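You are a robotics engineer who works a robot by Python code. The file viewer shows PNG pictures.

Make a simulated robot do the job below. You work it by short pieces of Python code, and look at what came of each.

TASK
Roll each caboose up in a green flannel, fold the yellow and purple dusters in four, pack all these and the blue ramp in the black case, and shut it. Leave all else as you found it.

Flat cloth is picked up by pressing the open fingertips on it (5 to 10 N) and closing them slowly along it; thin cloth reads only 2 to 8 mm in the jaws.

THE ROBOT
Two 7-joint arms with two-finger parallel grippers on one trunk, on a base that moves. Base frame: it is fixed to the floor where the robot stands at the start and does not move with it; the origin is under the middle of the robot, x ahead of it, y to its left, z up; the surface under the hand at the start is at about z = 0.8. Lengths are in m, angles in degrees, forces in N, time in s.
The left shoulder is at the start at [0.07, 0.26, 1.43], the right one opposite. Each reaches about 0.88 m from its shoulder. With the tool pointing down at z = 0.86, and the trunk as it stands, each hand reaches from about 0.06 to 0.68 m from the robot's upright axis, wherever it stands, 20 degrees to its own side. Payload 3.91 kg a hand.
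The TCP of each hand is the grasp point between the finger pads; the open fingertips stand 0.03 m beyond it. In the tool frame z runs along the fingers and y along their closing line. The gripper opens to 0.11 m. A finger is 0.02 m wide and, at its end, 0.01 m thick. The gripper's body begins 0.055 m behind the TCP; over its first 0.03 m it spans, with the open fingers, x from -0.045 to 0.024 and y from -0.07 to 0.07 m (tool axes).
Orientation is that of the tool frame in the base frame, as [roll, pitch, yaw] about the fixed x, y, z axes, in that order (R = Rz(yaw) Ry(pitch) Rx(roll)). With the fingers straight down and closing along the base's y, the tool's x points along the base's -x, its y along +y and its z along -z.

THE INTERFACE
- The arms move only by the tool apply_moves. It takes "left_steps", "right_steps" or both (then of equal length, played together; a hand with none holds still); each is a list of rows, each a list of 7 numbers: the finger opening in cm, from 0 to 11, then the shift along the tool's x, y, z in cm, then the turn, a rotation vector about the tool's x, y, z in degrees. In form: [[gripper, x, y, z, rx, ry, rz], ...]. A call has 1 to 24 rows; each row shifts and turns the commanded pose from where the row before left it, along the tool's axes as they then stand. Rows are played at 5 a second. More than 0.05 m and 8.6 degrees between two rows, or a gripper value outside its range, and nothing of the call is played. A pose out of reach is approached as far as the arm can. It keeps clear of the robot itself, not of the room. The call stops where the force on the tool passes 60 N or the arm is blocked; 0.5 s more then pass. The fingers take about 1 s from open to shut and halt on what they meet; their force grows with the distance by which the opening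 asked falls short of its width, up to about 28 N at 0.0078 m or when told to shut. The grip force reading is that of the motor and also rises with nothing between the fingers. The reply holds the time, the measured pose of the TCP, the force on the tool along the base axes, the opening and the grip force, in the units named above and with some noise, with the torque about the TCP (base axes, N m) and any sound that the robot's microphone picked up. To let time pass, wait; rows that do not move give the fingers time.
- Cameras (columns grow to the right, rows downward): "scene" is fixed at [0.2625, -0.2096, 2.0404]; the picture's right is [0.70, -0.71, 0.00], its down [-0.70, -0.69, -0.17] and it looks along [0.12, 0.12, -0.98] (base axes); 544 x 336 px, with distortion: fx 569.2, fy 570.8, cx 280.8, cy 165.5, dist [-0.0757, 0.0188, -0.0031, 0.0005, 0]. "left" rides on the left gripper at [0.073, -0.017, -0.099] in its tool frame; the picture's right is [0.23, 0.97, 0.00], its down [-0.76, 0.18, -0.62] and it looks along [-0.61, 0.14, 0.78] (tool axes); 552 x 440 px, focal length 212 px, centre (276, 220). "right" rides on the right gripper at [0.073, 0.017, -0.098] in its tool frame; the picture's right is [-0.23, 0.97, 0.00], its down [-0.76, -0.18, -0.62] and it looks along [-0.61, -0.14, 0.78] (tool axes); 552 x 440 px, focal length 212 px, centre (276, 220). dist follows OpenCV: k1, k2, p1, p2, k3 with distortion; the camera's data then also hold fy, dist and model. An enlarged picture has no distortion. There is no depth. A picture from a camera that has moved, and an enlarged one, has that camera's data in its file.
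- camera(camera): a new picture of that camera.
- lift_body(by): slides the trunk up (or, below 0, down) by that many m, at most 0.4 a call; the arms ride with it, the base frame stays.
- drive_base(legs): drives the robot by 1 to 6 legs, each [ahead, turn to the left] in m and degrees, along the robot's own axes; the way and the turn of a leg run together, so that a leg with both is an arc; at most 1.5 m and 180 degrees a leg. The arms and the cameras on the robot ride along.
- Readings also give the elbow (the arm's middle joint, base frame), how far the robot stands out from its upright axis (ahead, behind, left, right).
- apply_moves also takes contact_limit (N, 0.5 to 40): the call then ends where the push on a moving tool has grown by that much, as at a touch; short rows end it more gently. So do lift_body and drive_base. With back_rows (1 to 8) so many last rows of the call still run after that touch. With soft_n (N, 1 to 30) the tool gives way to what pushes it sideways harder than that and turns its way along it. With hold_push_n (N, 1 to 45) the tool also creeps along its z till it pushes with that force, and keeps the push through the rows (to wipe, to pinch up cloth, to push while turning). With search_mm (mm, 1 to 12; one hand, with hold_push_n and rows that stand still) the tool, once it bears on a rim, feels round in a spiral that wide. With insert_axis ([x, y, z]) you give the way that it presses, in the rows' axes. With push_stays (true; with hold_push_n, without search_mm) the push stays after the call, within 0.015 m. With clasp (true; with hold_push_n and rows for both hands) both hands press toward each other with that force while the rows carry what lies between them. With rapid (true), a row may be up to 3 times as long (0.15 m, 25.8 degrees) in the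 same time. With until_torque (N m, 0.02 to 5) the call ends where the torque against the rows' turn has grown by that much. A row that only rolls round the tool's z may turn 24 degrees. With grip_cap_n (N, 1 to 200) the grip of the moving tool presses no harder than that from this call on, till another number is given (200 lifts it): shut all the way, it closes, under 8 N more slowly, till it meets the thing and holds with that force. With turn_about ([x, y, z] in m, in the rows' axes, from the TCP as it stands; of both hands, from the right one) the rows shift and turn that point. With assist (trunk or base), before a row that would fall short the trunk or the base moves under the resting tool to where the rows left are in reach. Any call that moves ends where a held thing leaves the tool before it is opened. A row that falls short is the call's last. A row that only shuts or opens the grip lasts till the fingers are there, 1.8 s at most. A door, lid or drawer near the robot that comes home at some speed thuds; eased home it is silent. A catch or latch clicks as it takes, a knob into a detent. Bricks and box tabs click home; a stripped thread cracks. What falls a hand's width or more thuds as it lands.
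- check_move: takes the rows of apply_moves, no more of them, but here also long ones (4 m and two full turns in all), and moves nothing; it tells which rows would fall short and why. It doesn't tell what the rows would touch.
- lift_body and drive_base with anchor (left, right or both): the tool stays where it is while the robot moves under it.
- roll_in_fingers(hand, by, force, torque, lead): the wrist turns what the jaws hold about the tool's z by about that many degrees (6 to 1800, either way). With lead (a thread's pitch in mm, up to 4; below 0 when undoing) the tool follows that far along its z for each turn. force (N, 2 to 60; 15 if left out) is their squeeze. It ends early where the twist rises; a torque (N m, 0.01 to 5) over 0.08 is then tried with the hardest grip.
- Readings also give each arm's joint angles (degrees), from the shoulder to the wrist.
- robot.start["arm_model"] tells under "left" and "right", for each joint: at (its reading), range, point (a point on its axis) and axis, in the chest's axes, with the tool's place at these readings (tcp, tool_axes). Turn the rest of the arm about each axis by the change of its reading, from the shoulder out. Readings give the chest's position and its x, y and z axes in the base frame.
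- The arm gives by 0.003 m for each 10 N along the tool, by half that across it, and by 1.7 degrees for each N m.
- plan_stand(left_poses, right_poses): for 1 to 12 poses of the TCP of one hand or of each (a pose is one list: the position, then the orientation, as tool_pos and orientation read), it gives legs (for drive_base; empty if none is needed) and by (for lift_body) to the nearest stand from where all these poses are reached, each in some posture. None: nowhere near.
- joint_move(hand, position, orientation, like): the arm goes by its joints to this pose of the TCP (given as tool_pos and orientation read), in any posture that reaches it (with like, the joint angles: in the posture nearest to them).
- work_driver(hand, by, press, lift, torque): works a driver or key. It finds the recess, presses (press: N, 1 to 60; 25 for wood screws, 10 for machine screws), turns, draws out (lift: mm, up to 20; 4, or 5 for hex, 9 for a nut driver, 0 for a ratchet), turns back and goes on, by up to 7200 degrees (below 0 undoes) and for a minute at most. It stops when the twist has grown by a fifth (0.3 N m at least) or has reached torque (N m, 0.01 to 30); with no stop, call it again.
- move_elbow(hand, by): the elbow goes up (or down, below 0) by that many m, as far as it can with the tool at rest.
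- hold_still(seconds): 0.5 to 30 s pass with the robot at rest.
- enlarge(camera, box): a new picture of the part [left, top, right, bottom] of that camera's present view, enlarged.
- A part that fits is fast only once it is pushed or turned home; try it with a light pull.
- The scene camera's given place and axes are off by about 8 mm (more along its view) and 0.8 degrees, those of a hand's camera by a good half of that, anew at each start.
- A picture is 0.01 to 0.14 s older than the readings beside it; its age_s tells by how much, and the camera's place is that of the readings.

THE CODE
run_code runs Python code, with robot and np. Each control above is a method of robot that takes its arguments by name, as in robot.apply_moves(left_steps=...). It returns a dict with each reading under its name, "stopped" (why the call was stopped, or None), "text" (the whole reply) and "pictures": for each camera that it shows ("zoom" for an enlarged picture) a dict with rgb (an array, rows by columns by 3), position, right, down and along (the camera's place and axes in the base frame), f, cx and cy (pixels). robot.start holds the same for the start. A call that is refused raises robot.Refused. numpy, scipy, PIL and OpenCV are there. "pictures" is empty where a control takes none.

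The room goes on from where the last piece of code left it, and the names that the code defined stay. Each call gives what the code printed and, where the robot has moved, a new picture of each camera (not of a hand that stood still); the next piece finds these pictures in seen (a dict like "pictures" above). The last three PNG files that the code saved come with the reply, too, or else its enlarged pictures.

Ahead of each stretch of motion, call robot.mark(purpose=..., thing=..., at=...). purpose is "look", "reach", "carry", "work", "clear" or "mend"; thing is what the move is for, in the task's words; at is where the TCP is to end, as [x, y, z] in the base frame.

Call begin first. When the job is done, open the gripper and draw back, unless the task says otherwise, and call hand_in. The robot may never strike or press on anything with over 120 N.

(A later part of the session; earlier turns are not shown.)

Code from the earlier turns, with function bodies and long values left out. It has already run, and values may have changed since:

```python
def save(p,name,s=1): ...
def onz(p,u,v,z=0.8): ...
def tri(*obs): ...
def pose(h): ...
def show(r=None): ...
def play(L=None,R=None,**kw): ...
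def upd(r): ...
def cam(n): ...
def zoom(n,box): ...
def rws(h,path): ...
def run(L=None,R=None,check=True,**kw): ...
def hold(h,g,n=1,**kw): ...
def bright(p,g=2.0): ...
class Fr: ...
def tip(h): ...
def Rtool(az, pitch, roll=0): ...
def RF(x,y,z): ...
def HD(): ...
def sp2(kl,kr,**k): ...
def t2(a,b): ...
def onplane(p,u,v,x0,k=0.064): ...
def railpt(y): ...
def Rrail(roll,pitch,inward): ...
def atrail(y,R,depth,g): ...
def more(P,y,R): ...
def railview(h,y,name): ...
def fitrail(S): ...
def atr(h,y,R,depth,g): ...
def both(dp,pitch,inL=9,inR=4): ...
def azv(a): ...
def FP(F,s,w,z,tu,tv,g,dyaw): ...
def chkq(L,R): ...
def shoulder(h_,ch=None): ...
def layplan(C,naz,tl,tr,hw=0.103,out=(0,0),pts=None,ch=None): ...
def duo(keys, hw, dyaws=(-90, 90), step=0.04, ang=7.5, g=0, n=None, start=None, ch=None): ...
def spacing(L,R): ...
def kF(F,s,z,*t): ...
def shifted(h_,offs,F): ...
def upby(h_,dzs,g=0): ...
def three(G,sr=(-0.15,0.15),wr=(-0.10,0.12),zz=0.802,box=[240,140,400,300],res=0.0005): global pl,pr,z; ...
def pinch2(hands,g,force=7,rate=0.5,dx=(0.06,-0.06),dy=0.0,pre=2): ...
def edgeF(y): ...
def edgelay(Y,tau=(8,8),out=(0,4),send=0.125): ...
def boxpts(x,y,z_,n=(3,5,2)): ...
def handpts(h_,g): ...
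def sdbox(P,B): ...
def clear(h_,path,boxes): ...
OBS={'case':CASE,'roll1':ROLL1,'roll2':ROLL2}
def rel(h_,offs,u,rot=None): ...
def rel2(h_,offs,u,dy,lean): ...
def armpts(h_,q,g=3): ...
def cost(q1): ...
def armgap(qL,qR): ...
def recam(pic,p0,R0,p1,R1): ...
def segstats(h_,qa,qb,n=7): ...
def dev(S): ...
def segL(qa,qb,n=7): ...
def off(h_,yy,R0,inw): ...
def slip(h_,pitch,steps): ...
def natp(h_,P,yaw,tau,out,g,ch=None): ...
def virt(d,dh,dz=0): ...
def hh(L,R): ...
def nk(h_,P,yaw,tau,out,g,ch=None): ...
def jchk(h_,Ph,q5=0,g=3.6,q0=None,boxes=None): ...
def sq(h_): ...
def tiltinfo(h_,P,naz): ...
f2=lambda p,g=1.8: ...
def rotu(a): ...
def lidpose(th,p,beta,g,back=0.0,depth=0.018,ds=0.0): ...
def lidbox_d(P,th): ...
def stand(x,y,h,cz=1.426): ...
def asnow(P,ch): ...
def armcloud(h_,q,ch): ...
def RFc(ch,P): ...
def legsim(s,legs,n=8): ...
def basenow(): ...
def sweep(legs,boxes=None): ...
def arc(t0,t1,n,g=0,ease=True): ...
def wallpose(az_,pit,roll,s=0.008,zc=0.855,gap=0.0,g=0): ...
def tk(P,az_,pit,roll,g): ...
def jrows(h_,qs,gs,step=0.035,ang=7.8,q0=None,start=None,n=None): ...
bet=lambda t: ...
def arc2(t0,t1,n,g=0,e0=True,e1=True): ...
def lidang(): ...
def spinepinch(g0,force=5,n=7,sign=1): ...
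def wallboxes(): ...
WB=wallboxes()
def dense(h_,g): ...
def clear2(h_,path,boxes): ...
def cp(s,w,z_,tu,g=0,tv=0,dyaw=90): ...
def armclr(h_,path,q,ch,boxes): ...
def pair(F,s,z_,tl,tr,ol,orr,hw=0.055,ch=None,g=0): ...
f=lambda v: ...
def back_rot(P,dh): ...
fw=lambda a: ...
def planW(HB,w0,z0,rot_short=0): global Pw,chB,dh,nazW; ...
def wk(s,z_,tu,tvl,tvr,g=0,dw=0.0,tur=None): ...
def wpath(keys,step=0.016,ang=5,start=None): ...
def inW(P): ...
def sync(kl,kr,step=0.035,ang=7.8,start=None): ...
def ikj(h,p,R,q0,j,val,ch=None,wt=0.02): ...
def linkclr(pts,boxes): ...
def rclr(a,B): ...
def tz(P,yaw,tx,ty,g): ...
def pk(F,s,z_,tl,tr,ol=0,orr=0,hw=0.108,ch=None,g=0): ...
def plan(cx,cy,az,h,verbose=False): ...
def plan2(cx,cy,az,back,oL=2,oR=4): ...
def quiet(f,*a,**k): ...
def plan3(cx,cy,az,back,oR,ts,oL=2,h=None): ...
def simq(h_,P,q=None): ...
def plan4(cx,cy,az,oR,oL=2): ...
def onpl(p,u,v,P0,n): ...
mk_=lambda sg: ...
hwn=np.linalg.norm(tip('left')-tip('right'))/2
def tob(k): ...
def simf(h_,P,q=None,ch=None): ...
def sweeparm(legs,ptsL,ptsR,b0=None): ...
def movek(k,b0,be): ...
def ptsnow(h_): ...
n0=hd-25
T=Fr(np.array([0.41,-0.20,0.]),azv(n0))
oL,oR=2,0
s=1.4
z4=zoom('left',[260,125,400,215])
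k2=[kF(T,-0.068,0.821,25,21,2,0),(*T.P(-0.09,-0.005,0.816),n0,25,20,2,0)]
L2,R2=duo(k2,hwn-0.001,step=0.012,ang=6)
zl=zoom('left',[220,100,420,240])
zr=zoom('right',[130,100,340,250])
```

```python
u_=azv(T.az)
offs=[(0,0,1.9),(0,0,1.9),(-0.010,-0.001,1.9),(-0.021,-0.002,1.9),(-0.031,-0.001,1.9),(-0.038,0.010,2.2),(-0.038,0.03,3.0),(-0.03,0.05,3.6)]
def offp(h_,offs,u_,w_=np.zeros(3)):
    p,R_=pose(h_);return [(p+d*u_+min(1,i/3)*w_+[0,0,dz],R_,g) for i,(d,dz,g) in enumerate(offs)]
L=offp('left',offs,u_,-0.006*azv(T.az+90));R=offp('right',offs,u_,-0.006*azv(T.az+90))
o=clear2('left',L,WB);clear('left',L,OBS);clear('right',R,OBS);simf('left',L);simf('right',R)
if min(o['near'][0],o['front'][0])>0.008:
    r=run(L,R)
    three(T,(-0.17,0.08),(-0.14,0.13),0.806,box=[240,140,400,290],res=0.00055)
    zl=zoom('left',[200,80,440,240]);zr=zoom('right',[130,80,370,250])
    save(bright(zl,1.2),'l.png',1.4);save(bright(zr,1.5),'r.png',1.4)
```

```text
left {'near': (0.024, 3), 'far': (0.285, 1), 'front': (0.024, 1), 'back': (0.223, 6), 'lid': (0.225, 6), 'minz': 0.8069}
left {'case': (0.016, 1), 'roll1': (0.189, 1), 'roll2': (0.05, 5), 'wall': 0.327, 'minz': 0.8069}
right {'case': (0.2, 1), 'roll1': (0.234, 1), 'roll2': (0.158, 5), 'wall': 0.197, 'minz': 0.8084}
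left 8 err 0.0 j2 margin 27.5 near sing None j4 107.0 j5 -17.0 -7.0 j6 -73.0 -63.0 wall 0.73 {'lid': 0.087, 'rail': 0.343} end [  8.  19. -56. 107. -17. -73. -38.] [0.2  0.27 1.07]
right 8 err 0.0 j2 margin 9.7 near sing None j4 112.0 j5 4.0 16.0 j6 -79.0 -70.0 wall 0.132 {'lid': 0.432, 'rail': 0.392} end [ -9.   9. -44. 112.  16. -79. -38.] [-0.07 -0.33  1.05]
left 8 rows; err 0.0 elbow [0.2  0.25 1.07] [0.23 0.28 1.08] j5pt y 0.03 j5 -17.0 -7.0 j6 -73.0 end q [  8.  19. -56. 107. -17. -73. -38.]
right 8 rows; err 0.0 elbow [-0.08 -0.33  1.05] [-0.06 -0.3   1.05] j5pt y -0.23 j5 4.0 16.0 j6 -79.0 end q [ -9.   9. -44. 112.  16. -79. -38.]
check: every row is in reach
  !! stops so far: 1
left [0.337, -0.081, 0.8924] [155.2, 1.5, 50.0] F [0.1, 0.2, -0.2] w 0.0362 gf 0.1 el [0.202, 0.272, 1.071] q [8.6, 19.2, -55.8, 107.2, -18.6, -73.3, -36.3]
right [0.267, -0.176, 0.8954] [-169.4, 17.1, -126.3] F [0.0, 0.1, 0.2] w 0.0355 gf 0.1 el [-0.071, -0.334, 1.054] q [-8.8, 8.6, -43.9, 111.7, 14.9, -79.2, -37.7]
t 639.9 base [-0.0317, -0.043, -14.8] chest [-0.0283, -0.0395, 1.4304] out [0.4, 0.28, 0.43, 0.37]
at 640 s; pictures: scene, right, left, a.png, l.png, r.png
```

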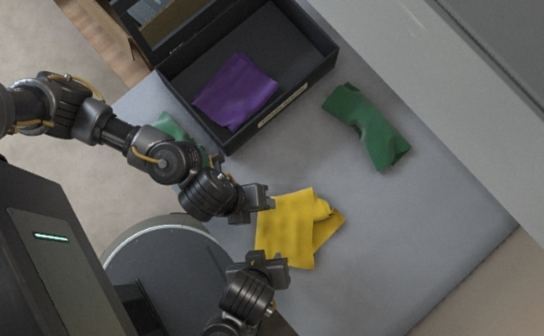

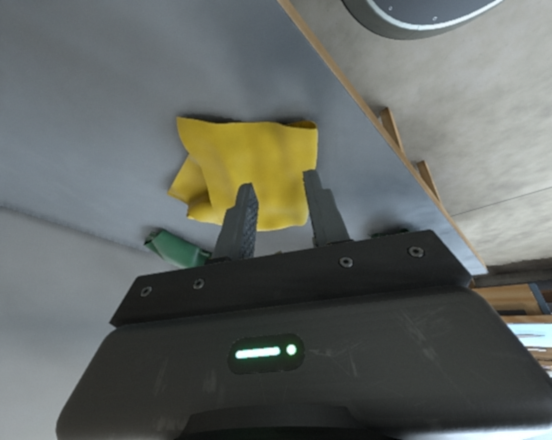

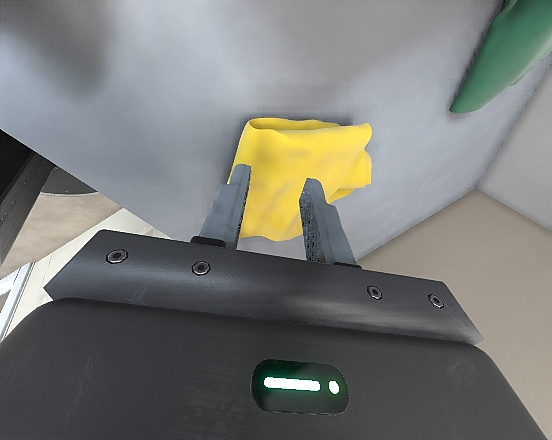

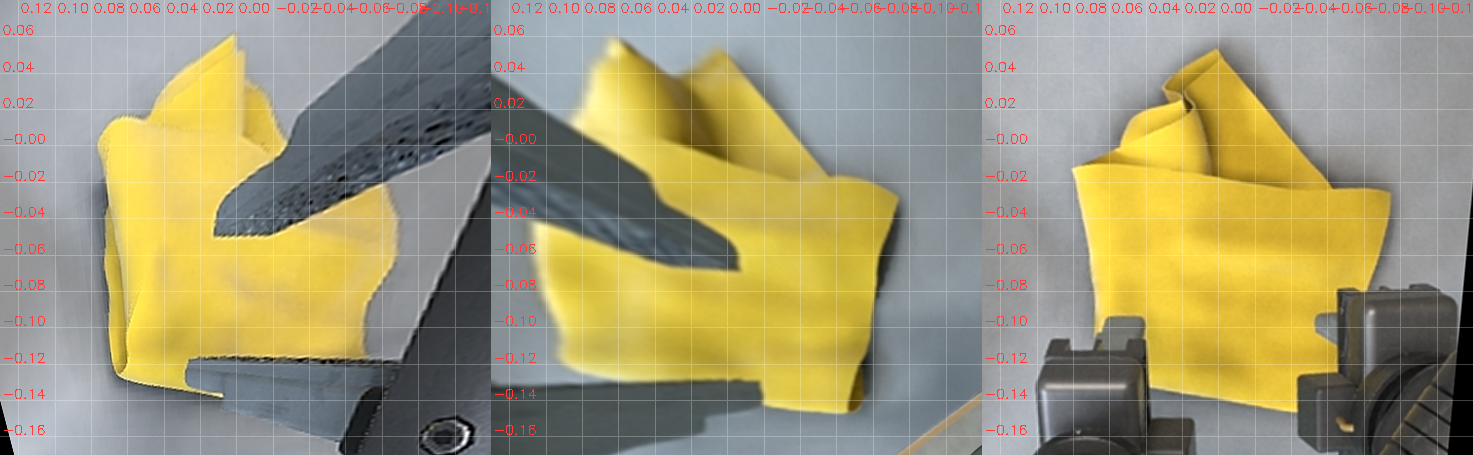

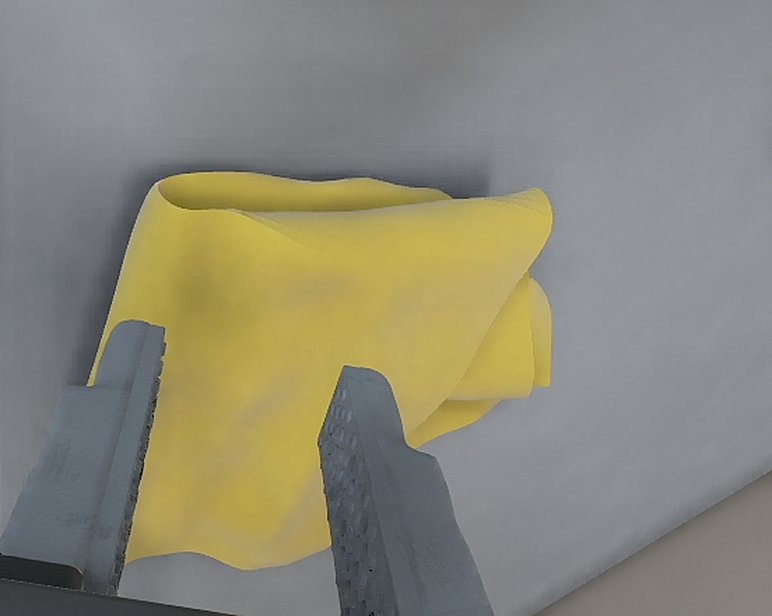

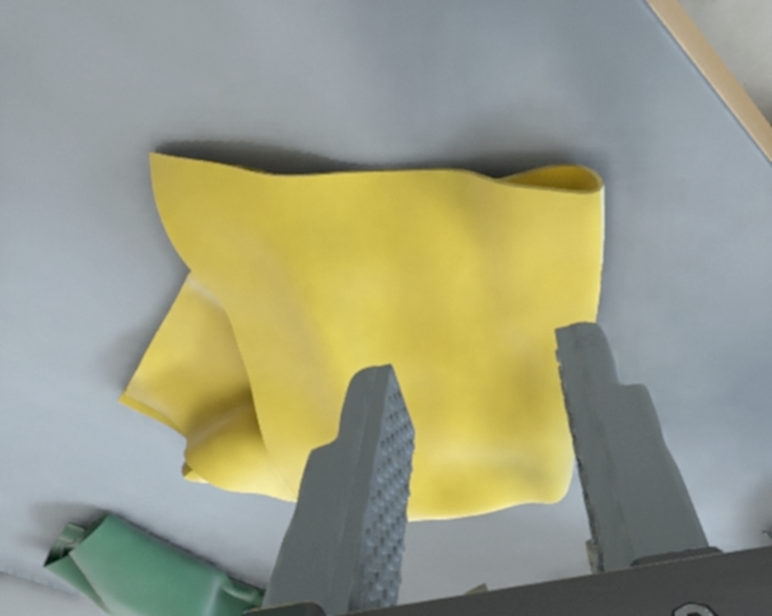

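```python
z1=zoom('scene',[285,180,355,250]);save(bright(z1,1.3),'a.png',2.0)
z2=zoom('right',[155,160,235,240]);save(bright(z2,1.5),'b.png',1.6)
z3=zoom('left',[300,110,390,210]);save(bright(z3,1.15),'c.png',1.6)
```

```text
at 640 s; pictures: a.png, b.png, c.png
```

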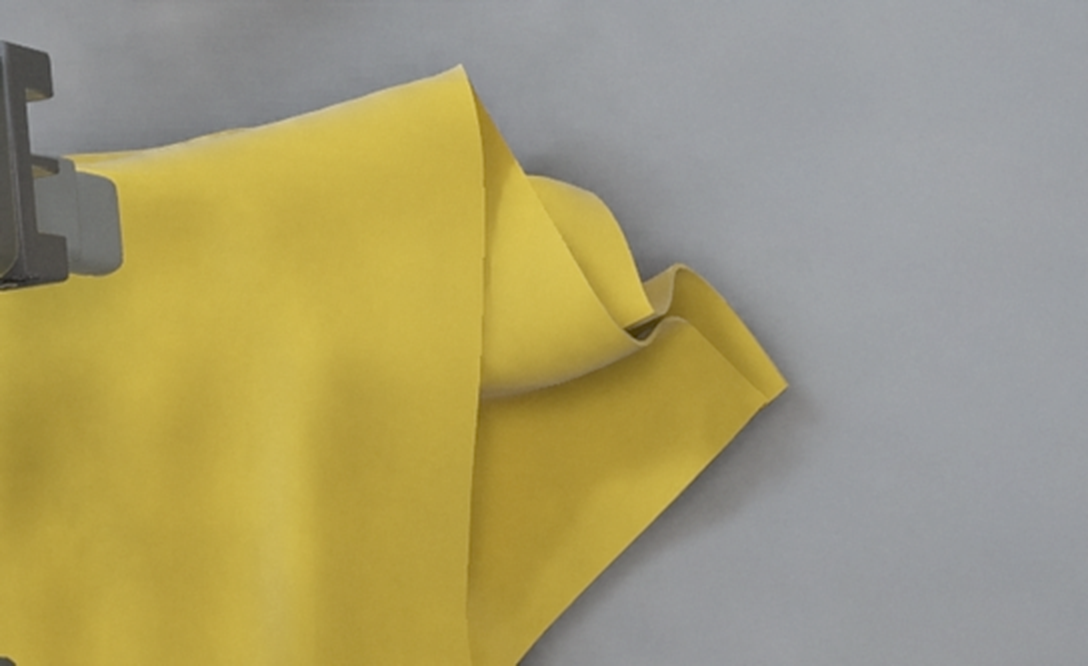

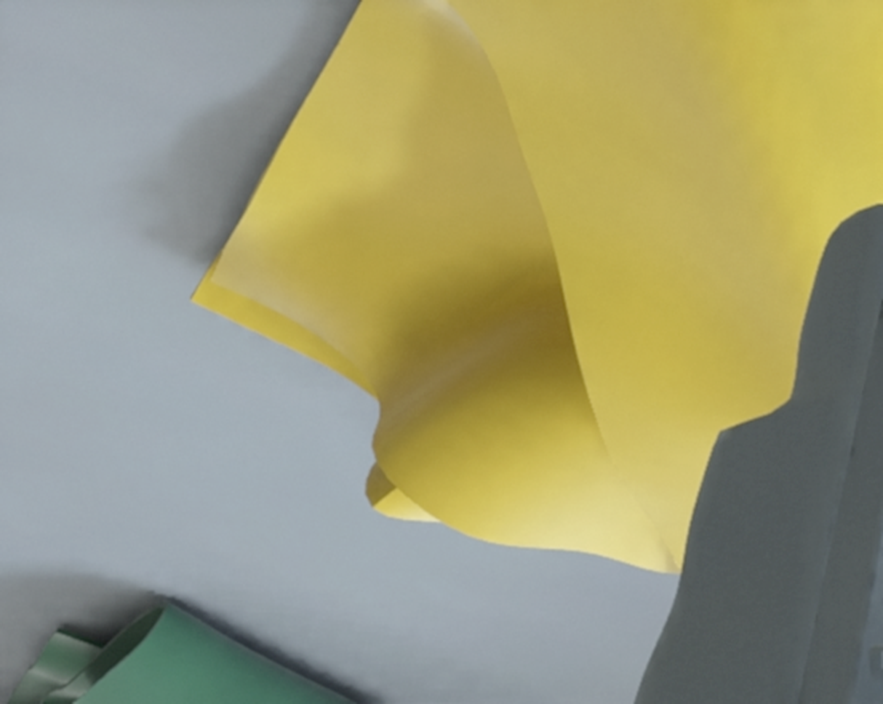

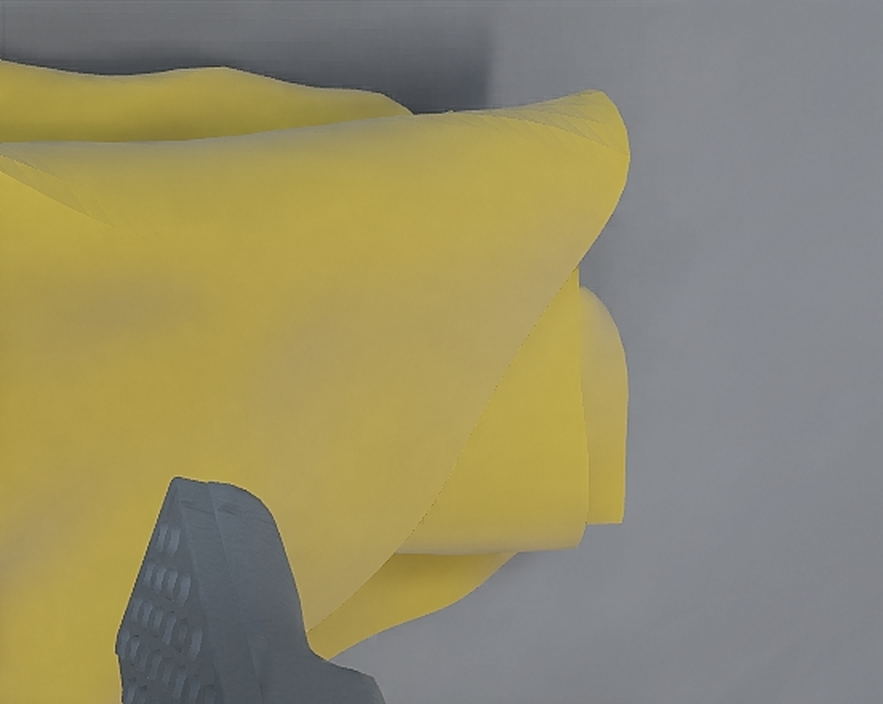

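```python
def t3(*obs):
    X,res=tri(*obs);return T.loc(X),res
print('K1',t3((z1,788/2,385/2),(z2,192/1.6,298/1.6)));print('K2',t3((z1,763/2,405/2),(z2,212/1.6,283/1.6)))
print('E2',t3((z1,462/2,66/2),(z3,600/1.6,92/1.6)))
for nm,(u,v) in dict(K1=(788,385),K2=(763,405),edge=(520,663),foot=(680,320),flute=(640,343),flute2=(485,398),O2=(470,600),E1side=(535,177)).items():print(nm,T.loc(onz(z1,u/2,v/2,0.803)))
pl=cam('left');pr=cam('right')
print('E1',T.loc(onz(z3,395/1.6,95/1.6,0.805)),'centre',T.loc(onz(pl,249,119,0.81)),'C2',T.loc(onz(pr,177,117,0.808)))
```

```text
K1 (array([0.0528, 0.0016, 0.8076]), [0.0012, 0.0012])
K2 (array([ 0.0464, -0.0023,  0.8083]), [0.0014, 0.0014])
E2 (array([-0.0129,  0.0788,  0.8185]), [0.0005, 0.0005])
K1 [0.0542 0.001  0.803 ]
K2 [ 0.048  -0.0029  0.803 ]
edge [-0.0128 -0.0554  0.803 ]
foot [0.0314 0.018  0.803 ]
flute [0.0218 0.0136 0.803 ]
flute2 [-0.0145  0.0045  0.803 ]
O2 [-0.0226 -0.0404  0.803 ]
E1side [0.002  0.0535 0.803 ]
E1 [-0.0346  0.0718  0.805 ] centre [-0.127  0.068  0.81 ] C2 [-0.0303 -0.0946  0.808 ]
at 640 s; pictures: none, as the robot has not moved
```

```python
def TP(s,w,z_,yaw,ts,tw,g):
    t=ts*azv(T.az)+tw*azv(T.az+90);return tz(T.P(s,w,z_),T.az+yaw,t[0],t[1],g)
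kl=[TP(-0.115,0.058,0.868,-45,20,0,1.5),TP(-0.10,0.063,0.85,-3,15,2,0),TP(-0.098,0.063,0.828,0,14,2,0)]
kr=[TP(-0.05,-0.06,0.878,125,12,6,1.5),TP(0.018,-0.018,0.855,175,6,0,0),TP(0.026,-0.007,0.812,180,5,0,0)]
L,R=sync(kl,kr,step=0.028,ang=7.8);print(hh(L,R));ql,_=simf('left',L);qr,_=simf('right',R);clear('left',L,OBS);print(chkq(L,R))
C0=np.array([-0.127,0.068]);arc=[TP(C0[0]+r_*np.cos(np.radians(a)),C0[1]+r_*np.sin(np.radians(a)),0.803,180+(a+26)*0.8,5,0,0) for a,r_ in zip(np.linspace(-29,-48,7),np.linspace(0.171,0.175,7))]
print([T.loc(k[0]+0.03*k[1][:,2]) for k in arc]);simf('right',arc,qr);pin=TP(-0.098,0.063,0.805,0,14,2,0);print(hh([pin]*7,arc))
```

```text
[0.05  0.053 0.054 0.052 0.051 0.047 0.047 0.049 0.049 0.049 0.049 0.048
 0.048 0.047 0.046]
left 15 err 0.0 j2 margin 10.6 near sing 11.2 j4 107.0 j5 -18.0 13.0 j6 -83.0 -74.0 wall 0.661 {'lid': 0.118, 'rail': 0.302} end [  2.   3. -41.  94.  13. -80.   3.] [0.14 0.19 1.05]
right 15 err 0.0 j2 margin 6.8 near sing 6.8 j4 112.0 j5 -23.0 13.0 j6 -94.0 -81.0 wall 0.117 {'lid': 0.41, 'rail': 0.226} end [  19.   -3.  -30.   68.  -22.  -83. -103.] [ 0.13 -0.31  1.08]
left {'case': (0.046, 1), 'roll1': (0.17, 15), 'roll2': (0.084, 1), 'wall': 0.323, 'minz': 0.8252}
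every row is in reach
[array([ 0.0226, -0.0149,  0.803 ]), array([ 0.0183, -0.0234,  0.803 ]), array([ 0.0136, -0.0317,  0.803 ]), array([ 0.0084, -0.0397,  0.803 ]), array([ 0.0027, -0.0475,  0.803 ]), array([-0.0034, -0.0549,  0.803 ]), array([-0.0099, -0.0621,  0.803 ])]
right 7 err 0.0 j2 margin 8.5 near sing 8.5 j4 82.0 j5 -21.0 -15.0 j6 -86.0 -82.0 wall 0.15 {'lid': 0.415, 'rail': 0.25} end [  9.   1. -30.  82. -15. -86. -93.] [ 0.06 -0.32  1.06]
[0.046 0.043 0.04  0.037 0.034 0.031 0.028]
at 640 s; pictures: scene
```

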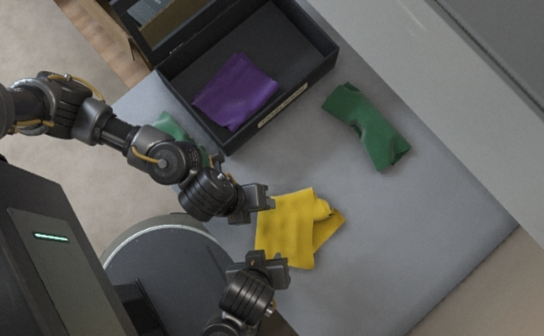

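```python
kl=[TP(-0.115,0.058,0.866,-45,20,0,1.5),TP(-0.10,0.063,0.848,-3,15,2,0),TP(-0.098,0.063,0.822,0,14,2,0)]
kr=[TP(-0.05,-0.06,0.872,125,14,11,1.5),TP(0.018,-0.02,0.85,175,8,3,0),TP(0.026,-0.008,0.812,180,5,0,0)]
L,R=sync(kl,kr,step=0.028,ang=7.8);simf('right',R)
robot.mark(purpose='mend',thing='yellow duster',at=R[-1][0].tolist())
r=run(L,R)
r=hold('both',0,6,hold_push_n=4);show(r);print(T.loc(tip('left')),T.loc(tip('right')))
zr=zoom('right',[150,90,420,260]);save(bright(zr,1.5),'r.png',1.4)
zl=zoom('left',[150,90,420,260]);save(bright(zl,1.2),'l.png',1.4)
```

```text
right 15 err 0.0 j2 margin 8.4 near sing 8.4 j4 112.0 j5 -26.0 13.0 j6 -89.0 -80.0 wall 0.106 {'lid': 0.411, 'rail': 0.237} end [  20.   -3.  -30.   68.  -26.  -83. -100.] [ 0.13 -0.31  1.08]
left 15 rows; err 0.0 elbow [0.14 0.18 1.05] [0.19 0.27 1.07] j5pt y -0.01 j5 -18.0 13.0 j6 -83.0 end q [  2.   3. -41.  93.  13. -79.   3.]
right 15 rows; err 0.0 elbow [-0.07 -0.36  1.05] [ 0.13 -0.31  1.08] j5pt y -0.26 j5 -26.0 13.0 j6 -89.0 end q [  20.   -3.  -30.   68.  -26.  -83. -100.]
check: every row is in reach
  !! stops so far: 1
left [0.3682, -0.0851, 0.851] [177.8, 14.0, 139.7] F [0.7, 0.5, 0.4] w 0.0 gf 21.1 el [0.141, 0.185, 1.053] q [1.9, 3.2, -41.1, 93.0, 12.5, -79.3, 3.9]
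right [0.4221, -0.2213, 0.842] [180.0, -5.1, -40.1] F [0.2, -0.1, 0.4] w 0.0 gf 21.8 el [0.129, -0.315, 1.085] q [19.8, -2.8, -30.6, 68.0, -28.1, -82.8, -96.9]
t 643.5 base [-0.0317, -0.043, -14.8] chest [-0.0286, -0.0396, 1.4304] out [0.56, 0.28, 0.33, 0.32]
  !! stops so far: 1
left [0.3699, -0.0863, 0.844] [177.8, 14.0, 139.7] F [0.1, 0.3, 0.3] w 0.0 gf 21.0 el [0.141, 0.182, 1.053] q [1.9, 2.7, -40.6, 91.4, 12.1, -77.9, 3.7]
right [0.4233, -0.2224, 0.8341] [-180.0, -5.2, -40.1] F [-0.2, 0.4, 0.4] w 0.0 gf 21.7 el [0.132, -0.317, 1.086] q [20.4, -2.6, -31.6, 66.0, -27.4, -80.9, -96.8]
t 645.2 base [-0.0317, -0.043, -14.8] chest [-0.0282, -0.0398, 1.4304] out [0.56, 0.28, 0.33, 0.32]
[-0.0963  0.0628  0.8149] [ 0.0273 -0.0087  0.8042]
at 645 s; pictures: scene, right, left, r.png, l.png
```

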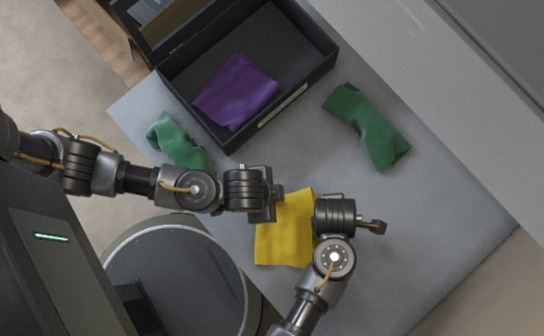

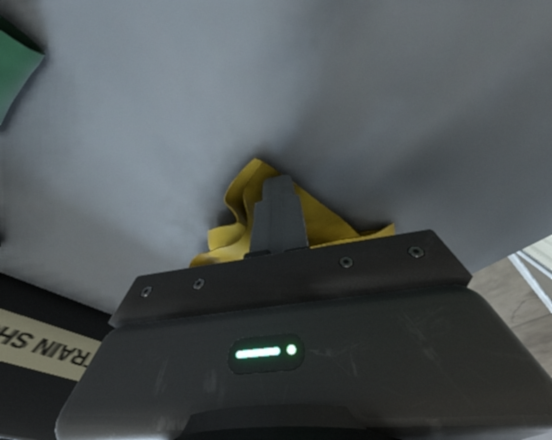

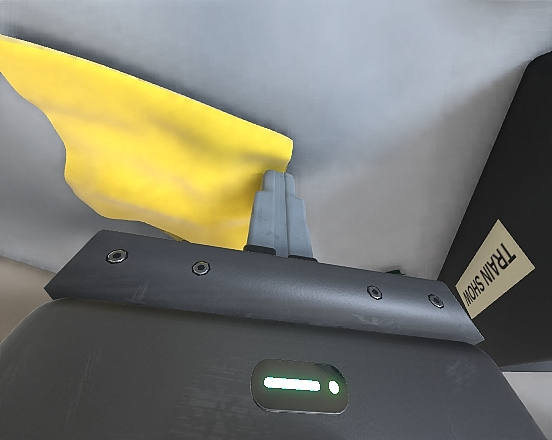

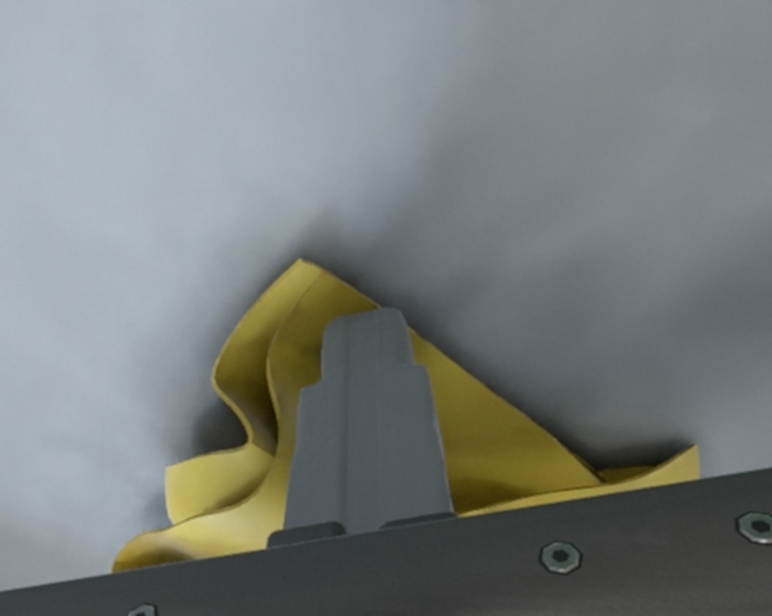

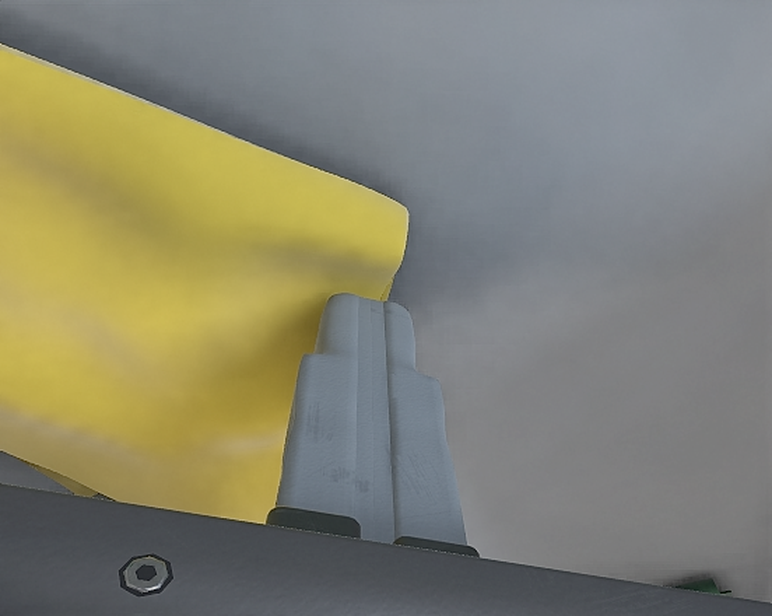

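```python
pinL=[TP(-0.096,0.059,0.812,0,14,2,0),TP(-0.096,0.057,0.808,0,14,2,0),TP(-0.096,0.057,0.806,0,14,2,0)]
pr0=pose('right');stay=[(pr0[0],pr0[1],0)]*3
r=play(L=rws('left',pinL)+[[0,0,0,0,0,0,0]]*3,R=rws('right',stay)+[[0,0,0,0,0,0,0]]*3,hold_push_n=4.5);show(r)
if r['left_contact_force'][2]>2 and r['right_contact_force'][2]>2:
    z0=tip('right')[2]
    arc=[TP(C0[0]+r_*np.cos(np.radians(a)),C0[1]+r_*np.sin(np.radians(a)),z0,180+(a+26)*0.8,5,0,0) for a,r_ in zip(np.linspace(-28.5,-48,8),np.linspace(0.173,0.177,8))]
    r=play(L=[[0,0,0,0,0,0,0]]*9,R=rws('right',arc)+[[0,0,0,0,0,0,0]],hold_push_n=4);show(r)
print(T.loc(tip('left')),T.loc(tip('right')))
three(T,(-0.17,0.08),(-0.14,0.13),0.806,box=[240,140,400,290],res=0.00055)
zr=zoom('right',[120,90,420,270]);save(bright(zr,1.5),'r.png',1.4)
```

```text
!! stops so far: 1
left [0.3663, -0.0906, 0.8349] [177.8, 14.1, 139.7] F [1.0, 0.4, 4.0] w 0.0 gf 21.4 el [0.141, 0.179, 1.053] q [2.1, 2.2, -41.3, 89.2, 12.4, -76.1, 4.1]
right [0.423, -0.2219, 0.8327] [-180.0, -5.2, -40.1] F [0.1, -0.1, 5.5] w 0.0 gf 22.2 el [0.132, -0.318, 1.087] q [20.6, -2.5, -31.9, 65.5, -27.3, -80.5, -96.7]
t 646.7 base [-0.0317, -0.043, -14.8] chest [-0.0294, -0.0394, 1.4305] out [0.56, 0.28, 0.33, 0.32]
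  !! stops so far: 1
left [0.3663, -0.0908, 0.8349] [177.8, 14.0, 139.7] F [0.9, 0.5, 3.7] w 0.0 gf 20.8 el [0.141, 0.179, 1.053] q [2.1, 2.2, -41.3, 89.2, 12.4, -76.2, 4.1]
right [0.3618, -0.2419, 0.8328] [-178.5, -4.5, -57.2] F [0.7, 0.3, 4.8] w 0.0 gf 21.4 el [0.061, -0.325, 1.062] q [9.6, 1.1, -28.2, 80.9, -23.1, -85.6, -86.9]
t 648.7 base [-0.0317, -0.043, -14.8] chest [-0.0293, -0.0395, 1.4304] out [0.48, 0.28, 0.33, 0.33]
[-0.0962  0.057   0.8058] [-0.0077 -0.063   0.8029]
at 649 s; pictures: scene, right, left, a.png, r.png
```

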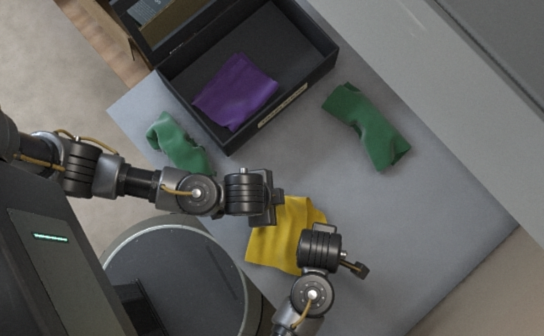

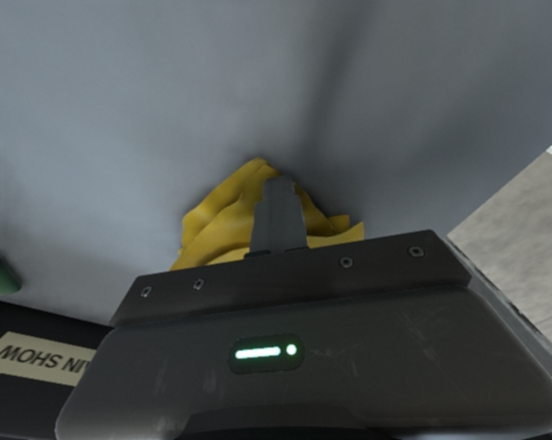

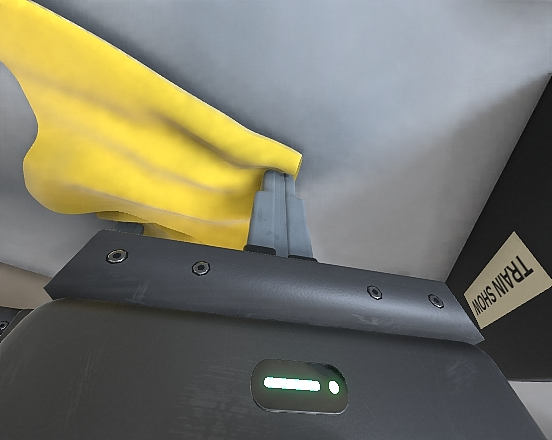

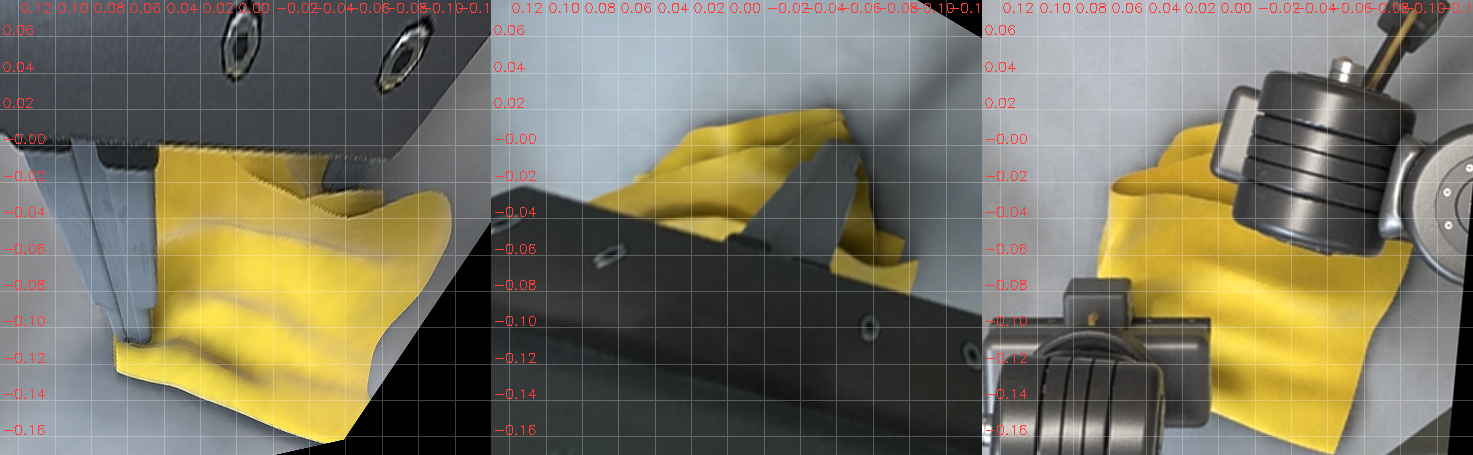

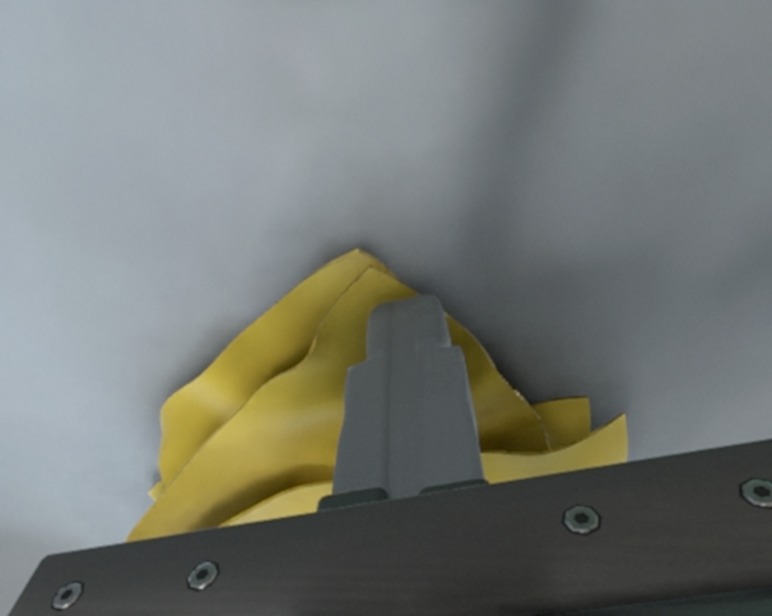

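```python
kl=[TP(-0.099,0.058,0.825,0,14,2,1.5),TP(-0.108,0.057,0.838,0,14,1,4.6),TP(-0.112,0.056,0.838,0,14,1,4.6)]
kr=[TP(-0.006,-0.06,0.83,165,6,2,1.5),TP(-0.014,0.0,0.85,174,6,4,4.6),TP(-0.024,0.056,0.838,180,2,0,4.6)]
L,R=sync(kl,kr,step=0.025,ang=7.8);print(hh(L,R));simf('left',L);simf('right',R);clear('right',R,OBS);clear('left',L,OBS);print(chkq(L,R))
for sR,tR in((-0.03,2),(-0.035,0),(-0.03,0)):
    a=TP(-0.112,0.056,0.803,0,14,0,4.4);b=TP(sR,0.056,0.803,180,tR,0,4.4);print(sR,tR,hh([a],[b]));simf('right',[b])
```

```text
[0.026 0.026 0.021 0.017 0.017 0.02  0.019]
left 7 err 0.0 j2 margin 10.2 near sing 10.8 j4 98.0 j5 13.0 13.0 j6 -82.0 -78.0 wall 0.657 {'lid': 0.185, 'rail': 0.31} end [  0.   4. -41.  98.  13. -82.   4.] [0.13 0.19 1.05]
right 7 err 0.0 j2 margin 1.1 near sing 1.1 j4 88.0 j5 -28.0 -24.0 j6 -90.0 -87.0 wall 0.15 {'lid': 0.337, 'rail': 0.217} end [ 21. -11. -33.  65. -27. -87. -95.] [ 0.15 -0.27  1.1 ]
right {'case': (0.094, 7), 'roll1': (0.123, 7), 'roll2': (0.158, 7), 'wall': 0.149, 'minz': 0.8174}
left {'case': (0.046, 7), 'roll1': (0.168, 1), 'roll2': (0.084, 1), 'wall': 0.319, 'minz': 0.8142}
every row is in reach
-0.03 2 [0.015]
right 1 err 0.0 j2 margin 1.9 near sing None j4 58.0 j5 -23.0 -23.0 j6 -80.0 -80.0 wall 0.207 {'lid': 0.333, 'rail': 0.243} end [ 23. -10. -37.  58. -23. -80. -94.] [ 0.15 -0.27  1.1 ]
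-0.035 0 [0.012]
right 1 err 0.0 j2 margin 1.0 near sing None j4 57.0 j5 -25.0 -25.0 j6 -81.0 -81.0 wall 0.212 {'lid': 0.335, 'rail': 0.241} end [ 22. -11. -34.  57. -25. -81. -95.] [ 0.15 -0.26  1.1 ]
-0.03 0 [0.016]
right 1 err 0.0 j2 margin 1.1 near sing None j4 56.0 j5 -25.0 -25.0 j6 -80.0 -80.0 wall 0.211 {'lid': 0.338, 'rail': 0.238} end [ 23. -11. -34.  56. -25. -80. -96.] [ 0.16 -0.26  1.1 ]
at 649 s; pictures: scene
```

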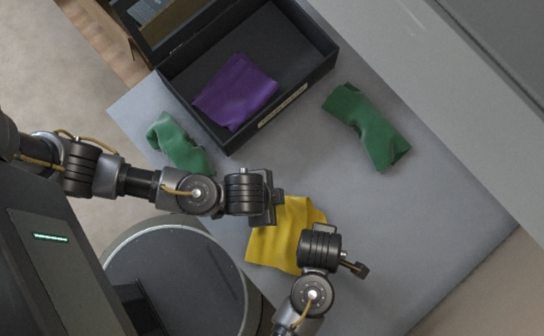

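```python
kl=[TP(-0.099,0.056,0.825,0,14,2,1.5),TP(-0.108,0.030,0.845,-3,14,1,4.4)]
kr=[TP(-0.006,-0.06,0.83,165,6,2,1.5),TP(-0.016,-0.02,0.85,172,6,3,4.4)]
L,R=sync(kl,kr,step=0.025,ang=7.8);print(hh(L,R));simf('right',R)
robot.mark(purpose='reach',thing='yellow duster',at=T.P(-0.03,0.056,0.835).tolist())
r=run(L,R)
r=upd(robot.drive_base(legs=[[0,5]]));show(r)
L,R=sync([TP(-0.111,0.056,0.836,0,14,1,4.4)],[TP(-0.026,0.054,0.836,180,3,0,4.4)],step=0.02);print(hh(L,R));simf('left',L);simf('right',R)
r=run(L,R)
three(T,(-0.17,0.05),(-0.12,0.12),0.806,box=[240,150,390,290],res=0.0005)
zr=zoom('right',[170,90,420,270]);save(bright(zr,1.5),'r.png',1.4)
zl=zoom('left',[130,90,380,270]);save(bright(zl,1.2),'l.png',1.4)
```

```text
[0.026 0.026 0.02  0.018]
right 4 err 0.0 j2 margin 6.6 near sing 6.6 j4 88.0 j5 -27.0 -24.0 j6 -91.0 -88.0 wall 0.15 {'lid': 0.403, 'rail': 0.26} end [ 11.  -3. -28.  86. -27. -91. -92.] [ 0.07 -0.3   1.06]
left 4 rows; err 0.0 elbow [0.14 0.18 1.05] [0.14 0.19 1.05] j5pt y -0.02 j5 13.0 14.0 j6 -84.0 end q [  3.   4. -48.  98.  14. -84.   6.]
right 4 rows; err 0.0 elbow [ 0.05 -0.32  1.06] [ 0.07 -0.3   1.06] j5pt y -0.28 j5 -27.0 -24.0 j6 -91.0 end q [ 11.  -3. -28.  86. -27. -91. -92.]
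check: every row is in reach
  !! stops so far: 1
left [0.3409, -0.1029, 0.8726] [178.7, 14.1, 137.3] F [0.1, 0.5, 0.3] w 0.0439 gf 0.0 el [0.141, 0.188, 1.052] q [2.1, 4.0, -46.8, 97.8, 14.1, -83.3, 5.5]
right [0.3804, -0.2048, 0.8774] [-176.3, -5.4, -48.2] F [0.0, -0.1, 0.2] w 0.0437 gf 0.0 el [0.073, -0.303, 1.065] q [10.6, -2.7, -27.9, 85.9, -28.2, -90.7, -90.8]
t 650.2 base [-0.0317, -0.043, -14.8] chest [-0.0286, -0.0397, 1.4304] out [0.5, 0.28, 0.33, 0.32]
  !! stops so far: 1
left [0.3449, -0.0725, 0.8728] [178.6, 14.0, 142.2] F [0.2, 0.6, 0.2] w 0.0439 gf 0.0 el [0.121, 0.202, 1.052] q [2.1, 3.9, -46.8, 97.8, 14.1, -83.3, 5.5]
right [0.3935, -0.1697, 0.8771] [-176.2, -5.3, -43.3] F [-0.3, -0.1, 0.4] w 0.0437 gf 0.1 el [0.096, -0.293, 1.065] q [10.6, -2.7, -27.9, 85.8, -28.2, -90.7, -90.7]
t 651.2 base [-0.0267, -0.0397, -9.9] chest [-0.0286, -0.0416, 1.4304] out [0.5, 0.28, 0.33, 0.32]
[0.018 0.017 0.017 0.016]
left 4 err 0.0 j2 margin 8.9 near sing 8.9 j4 97.0 j5 11.0 14.0 j6 -83.0 -81.0 wall 0.659 {'lid': 0.2, 'rail': 0.314} end [  2.   1. -43.  94.  11. -81.   3.] [0.12 0.18 1.05]
right 4 err 0.0 j2 margin 4.0 near sing 4.0 j4 83.0 j5 -28.0 -27.0 j6 -91.0 -89.0 wall 0.184 {'lid': 0.335, 'rail': 0.223} end [ 18.  -7. -30.  72. -27. -89. -92.] [ 0.15 -0.27  1.08]
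left 4 rows; err 0.0 elbow [0.12 0.18 1.05] [0.12 0.2  1.05] j5pt y -0.0 j5 11.0 14.0 j6 -83.0 end q [  2.   1. -43.  94.  11. -81.   3.]
right 4 rows; err 0.0 elbow [ 0.1  -0.29  1.07] [ 0.15 -0.27  1.08] j5pt y -0.22 j5 -28.0 -27.0 j6 -91.0 end q [ 18.  -7. -30.  72. -27. -89. -92.]
check: every row is in reach
  !! stops so far: 1
left [0.3547, -0.0808, 0.866] [179.0, 14.0, 140.3] F [0.3, 0.5, 0.2] w 0.0439 gf 0.2 el [0.121, 0.186, 1.053] q [2.4, 1.5, -43.7, 94.4, 11.5, -81.6, 2.8]
right [0.4227, -0.1405, 0.8661] [-179.9, -3.1, -39.9] F [0.0, -0.1, 0.5] w 0.0437 gf 0.0 el [0.144, -0.271, 1.083] q [17.9, -7.1, -29.7, 72.0, -27.8, -89.4, -91.9]
t 653.1 base [-0.0266, -0.0398, -9.9] chest [-0.0283, -0.0396, 1.4304] out [0.54, 0.28, 0.33, 0.32]
at 653 s; pictures: scene, right, left, a.png, r.png, l.png
```

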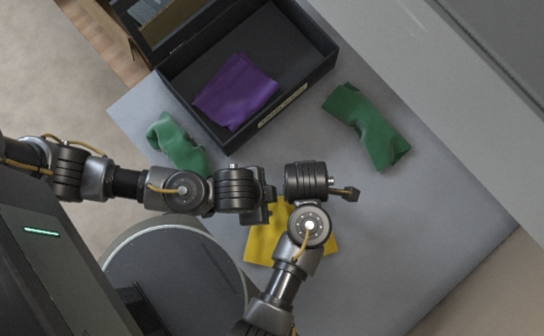

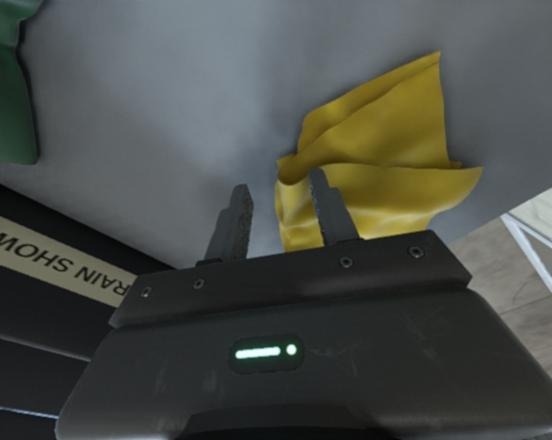

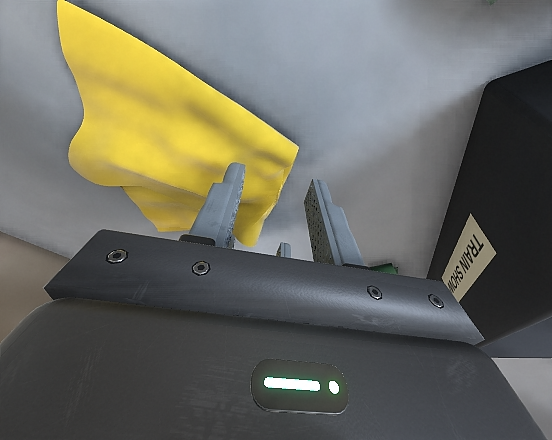

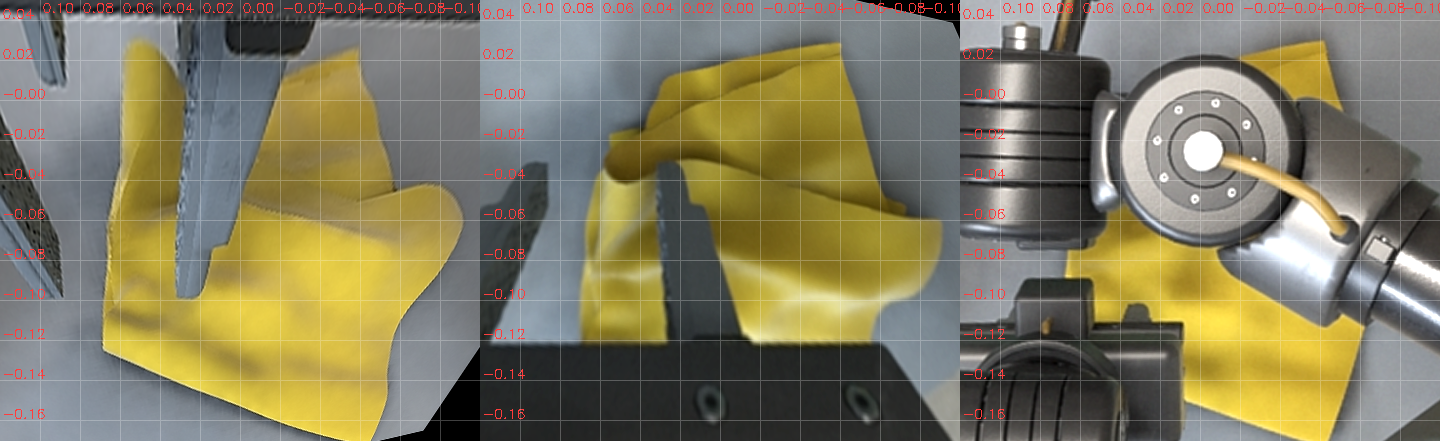

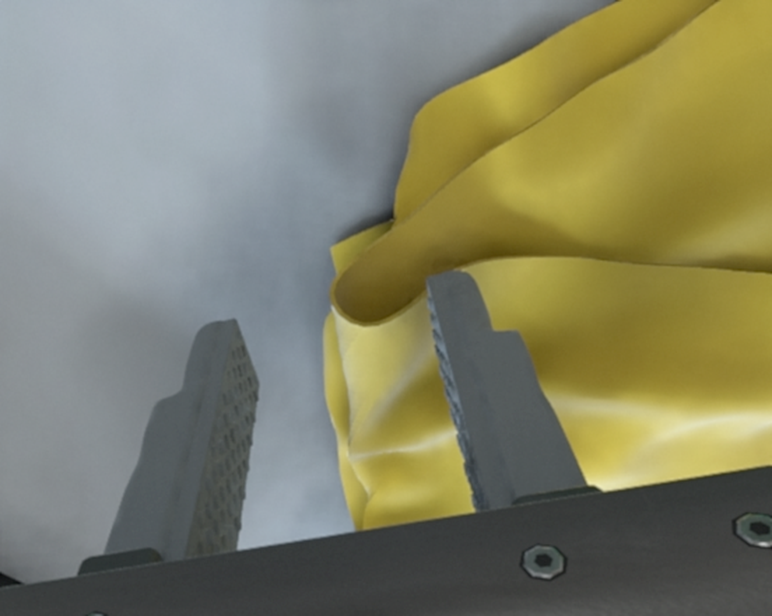

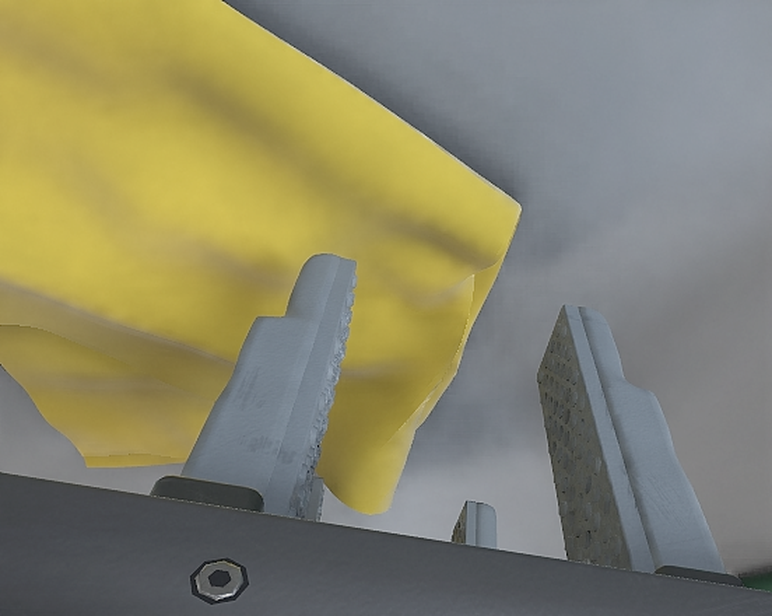

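```python
Ef=np.array([-0.030,0.049])
def two(pin,z_,tilt=1.3):
    d=np.array(pin)-Ef;D=np.linalg.norm(d);ang=np.degrees(np.arctan2(d[1],d[0]));m=Ef+d/2
    t=-tilt*d/D+2*np.array([-d[1],d[0]])/D
    return TP(m[0],m[1],z_,ang+270,t[0],t[1],round((D-0.01)*100,2))
p0=(-0.005,-0.005);k=two(p0,0.81)
L,R=sync([TP(-0.125,0.056,0.84,0,16,1,4.4),TP(-0.135,0.056,0.84,0,16,1,4.4)],[two(p0,0.838),k],step=0.018);print(hh(L,R),k[2]);simf('right',R)
ft=lambda k:[T.loc(k[0]+k[1]@[0,sg*(k[2]/200+0.005),0.03]) for sg in(-1,1)];print(ft(k))
robot.mark(purpose='mend',thing='yellow duster',at=k[0].tolist())
r=run(L,R)
r=hold('right',k[2],8,hold_push_n=5);show(r);print(r['right_moment'],ft((*pose('right'),k[2])))
zr=zoom('right',[150,90,420,270]);save(bright(zr,1.5),'r.png',1.4)
```

```text
[0.019 0.019 0.021 0.02  0.022 0.027] 4.95
right 6 err 0.0 j2 margin 4.4 near sing 4.4 j4 77.0 j5 -44.0 -31.0 j6 -90.0 -83.0 wall 0.179 {'lid': 0.345, 'rail': 0.226} end [  17.   -3.  -25.   71.  -40.  -83. -109.] [ 0.14 -0.3   1.08]
[array([-0.03  ,  0.049 ,  0.8107]), array([-0.005 , -0.005 ,  0.8093])]
left 6 rows; err 0.0 elbow [0.11 0.19 1.05] [0.12 0.21 1.05] j5pt y -0.0 j5 12.0 13.0 j6 -81.0 end q [ -0.   5. -46.  99.  13. -80.   4.]
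right 6 rows; err 0.0 elbow [ 0.13 -0.3   1.08] [ 0.14 -0.28  1.08] j5pt y -0.24 j5 -44.0 -31.0 j6 -90.0 end q [  17.   -3.  -25.   71.  -40.  -83. -109.]
check: every row is in reach
  !! stops so far: 1
left [0.3358, -0.0656, 0.868] [179.2, 15.9, 139.9] F [0.4, 0.6, 0.0] w 0.0439 gf 0.1 el [0.104, 0.211, 1.051] q [-0.7, 4.8, -45.1, 99.4, 12.2, -80.1, 3.4]
right [0.4101, -0.172, 0.8402] [-178.9, -1.7, -14.9] F [0.1, -0.2, 1.1] w 0.0499 gf 0.1 el [0.138, -0.296, 1.079] q [17.2, -3.6, -25.3, 70.1, -41.6, -83.6, -108.4]
t 654.7 base [-0.0266, -0.0398, -9.9] chest [-0.0283, -0.0397, 1.4304] out [0.55, 0.28, 0.34, 0.32]
  !! stops so far: 1
left [0.3357, -0.0656, 0.8681] [179.2, 15.9, 139.9] F [0.4, 0.5, 0.1] w 0.0439 gf 0.1 el [0.104, 0.211, 1.051] q [-0.7, 4.8, -45.1, 99.4, 12.2, -80.1, 3.4]
right [0.4101, -0.1715, 0.8353] [-178.8, -1.7, -15.0] F [-0.5, 0.1, 1.9] w 0.0499 gf 0.0 el [0.14, -0.298, 1.079] q [17.6, -3.2, -26.3, 69.0, -40.9, -82.3, -108.2]
t 656.6 base [-0.0266, -0.0397, -9.9] chest [-0.0285, -0.0396, 1.4304] out [0.55, 0.28, 0.34, 0.32]
[0.03, -0.03, 0.0] [array([-0.0301,  0.0499,  0.8059]), array([-0.0051, -0.0041,  0.8047])]
at 657 s; pictures: scene, right, left, r.png
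```

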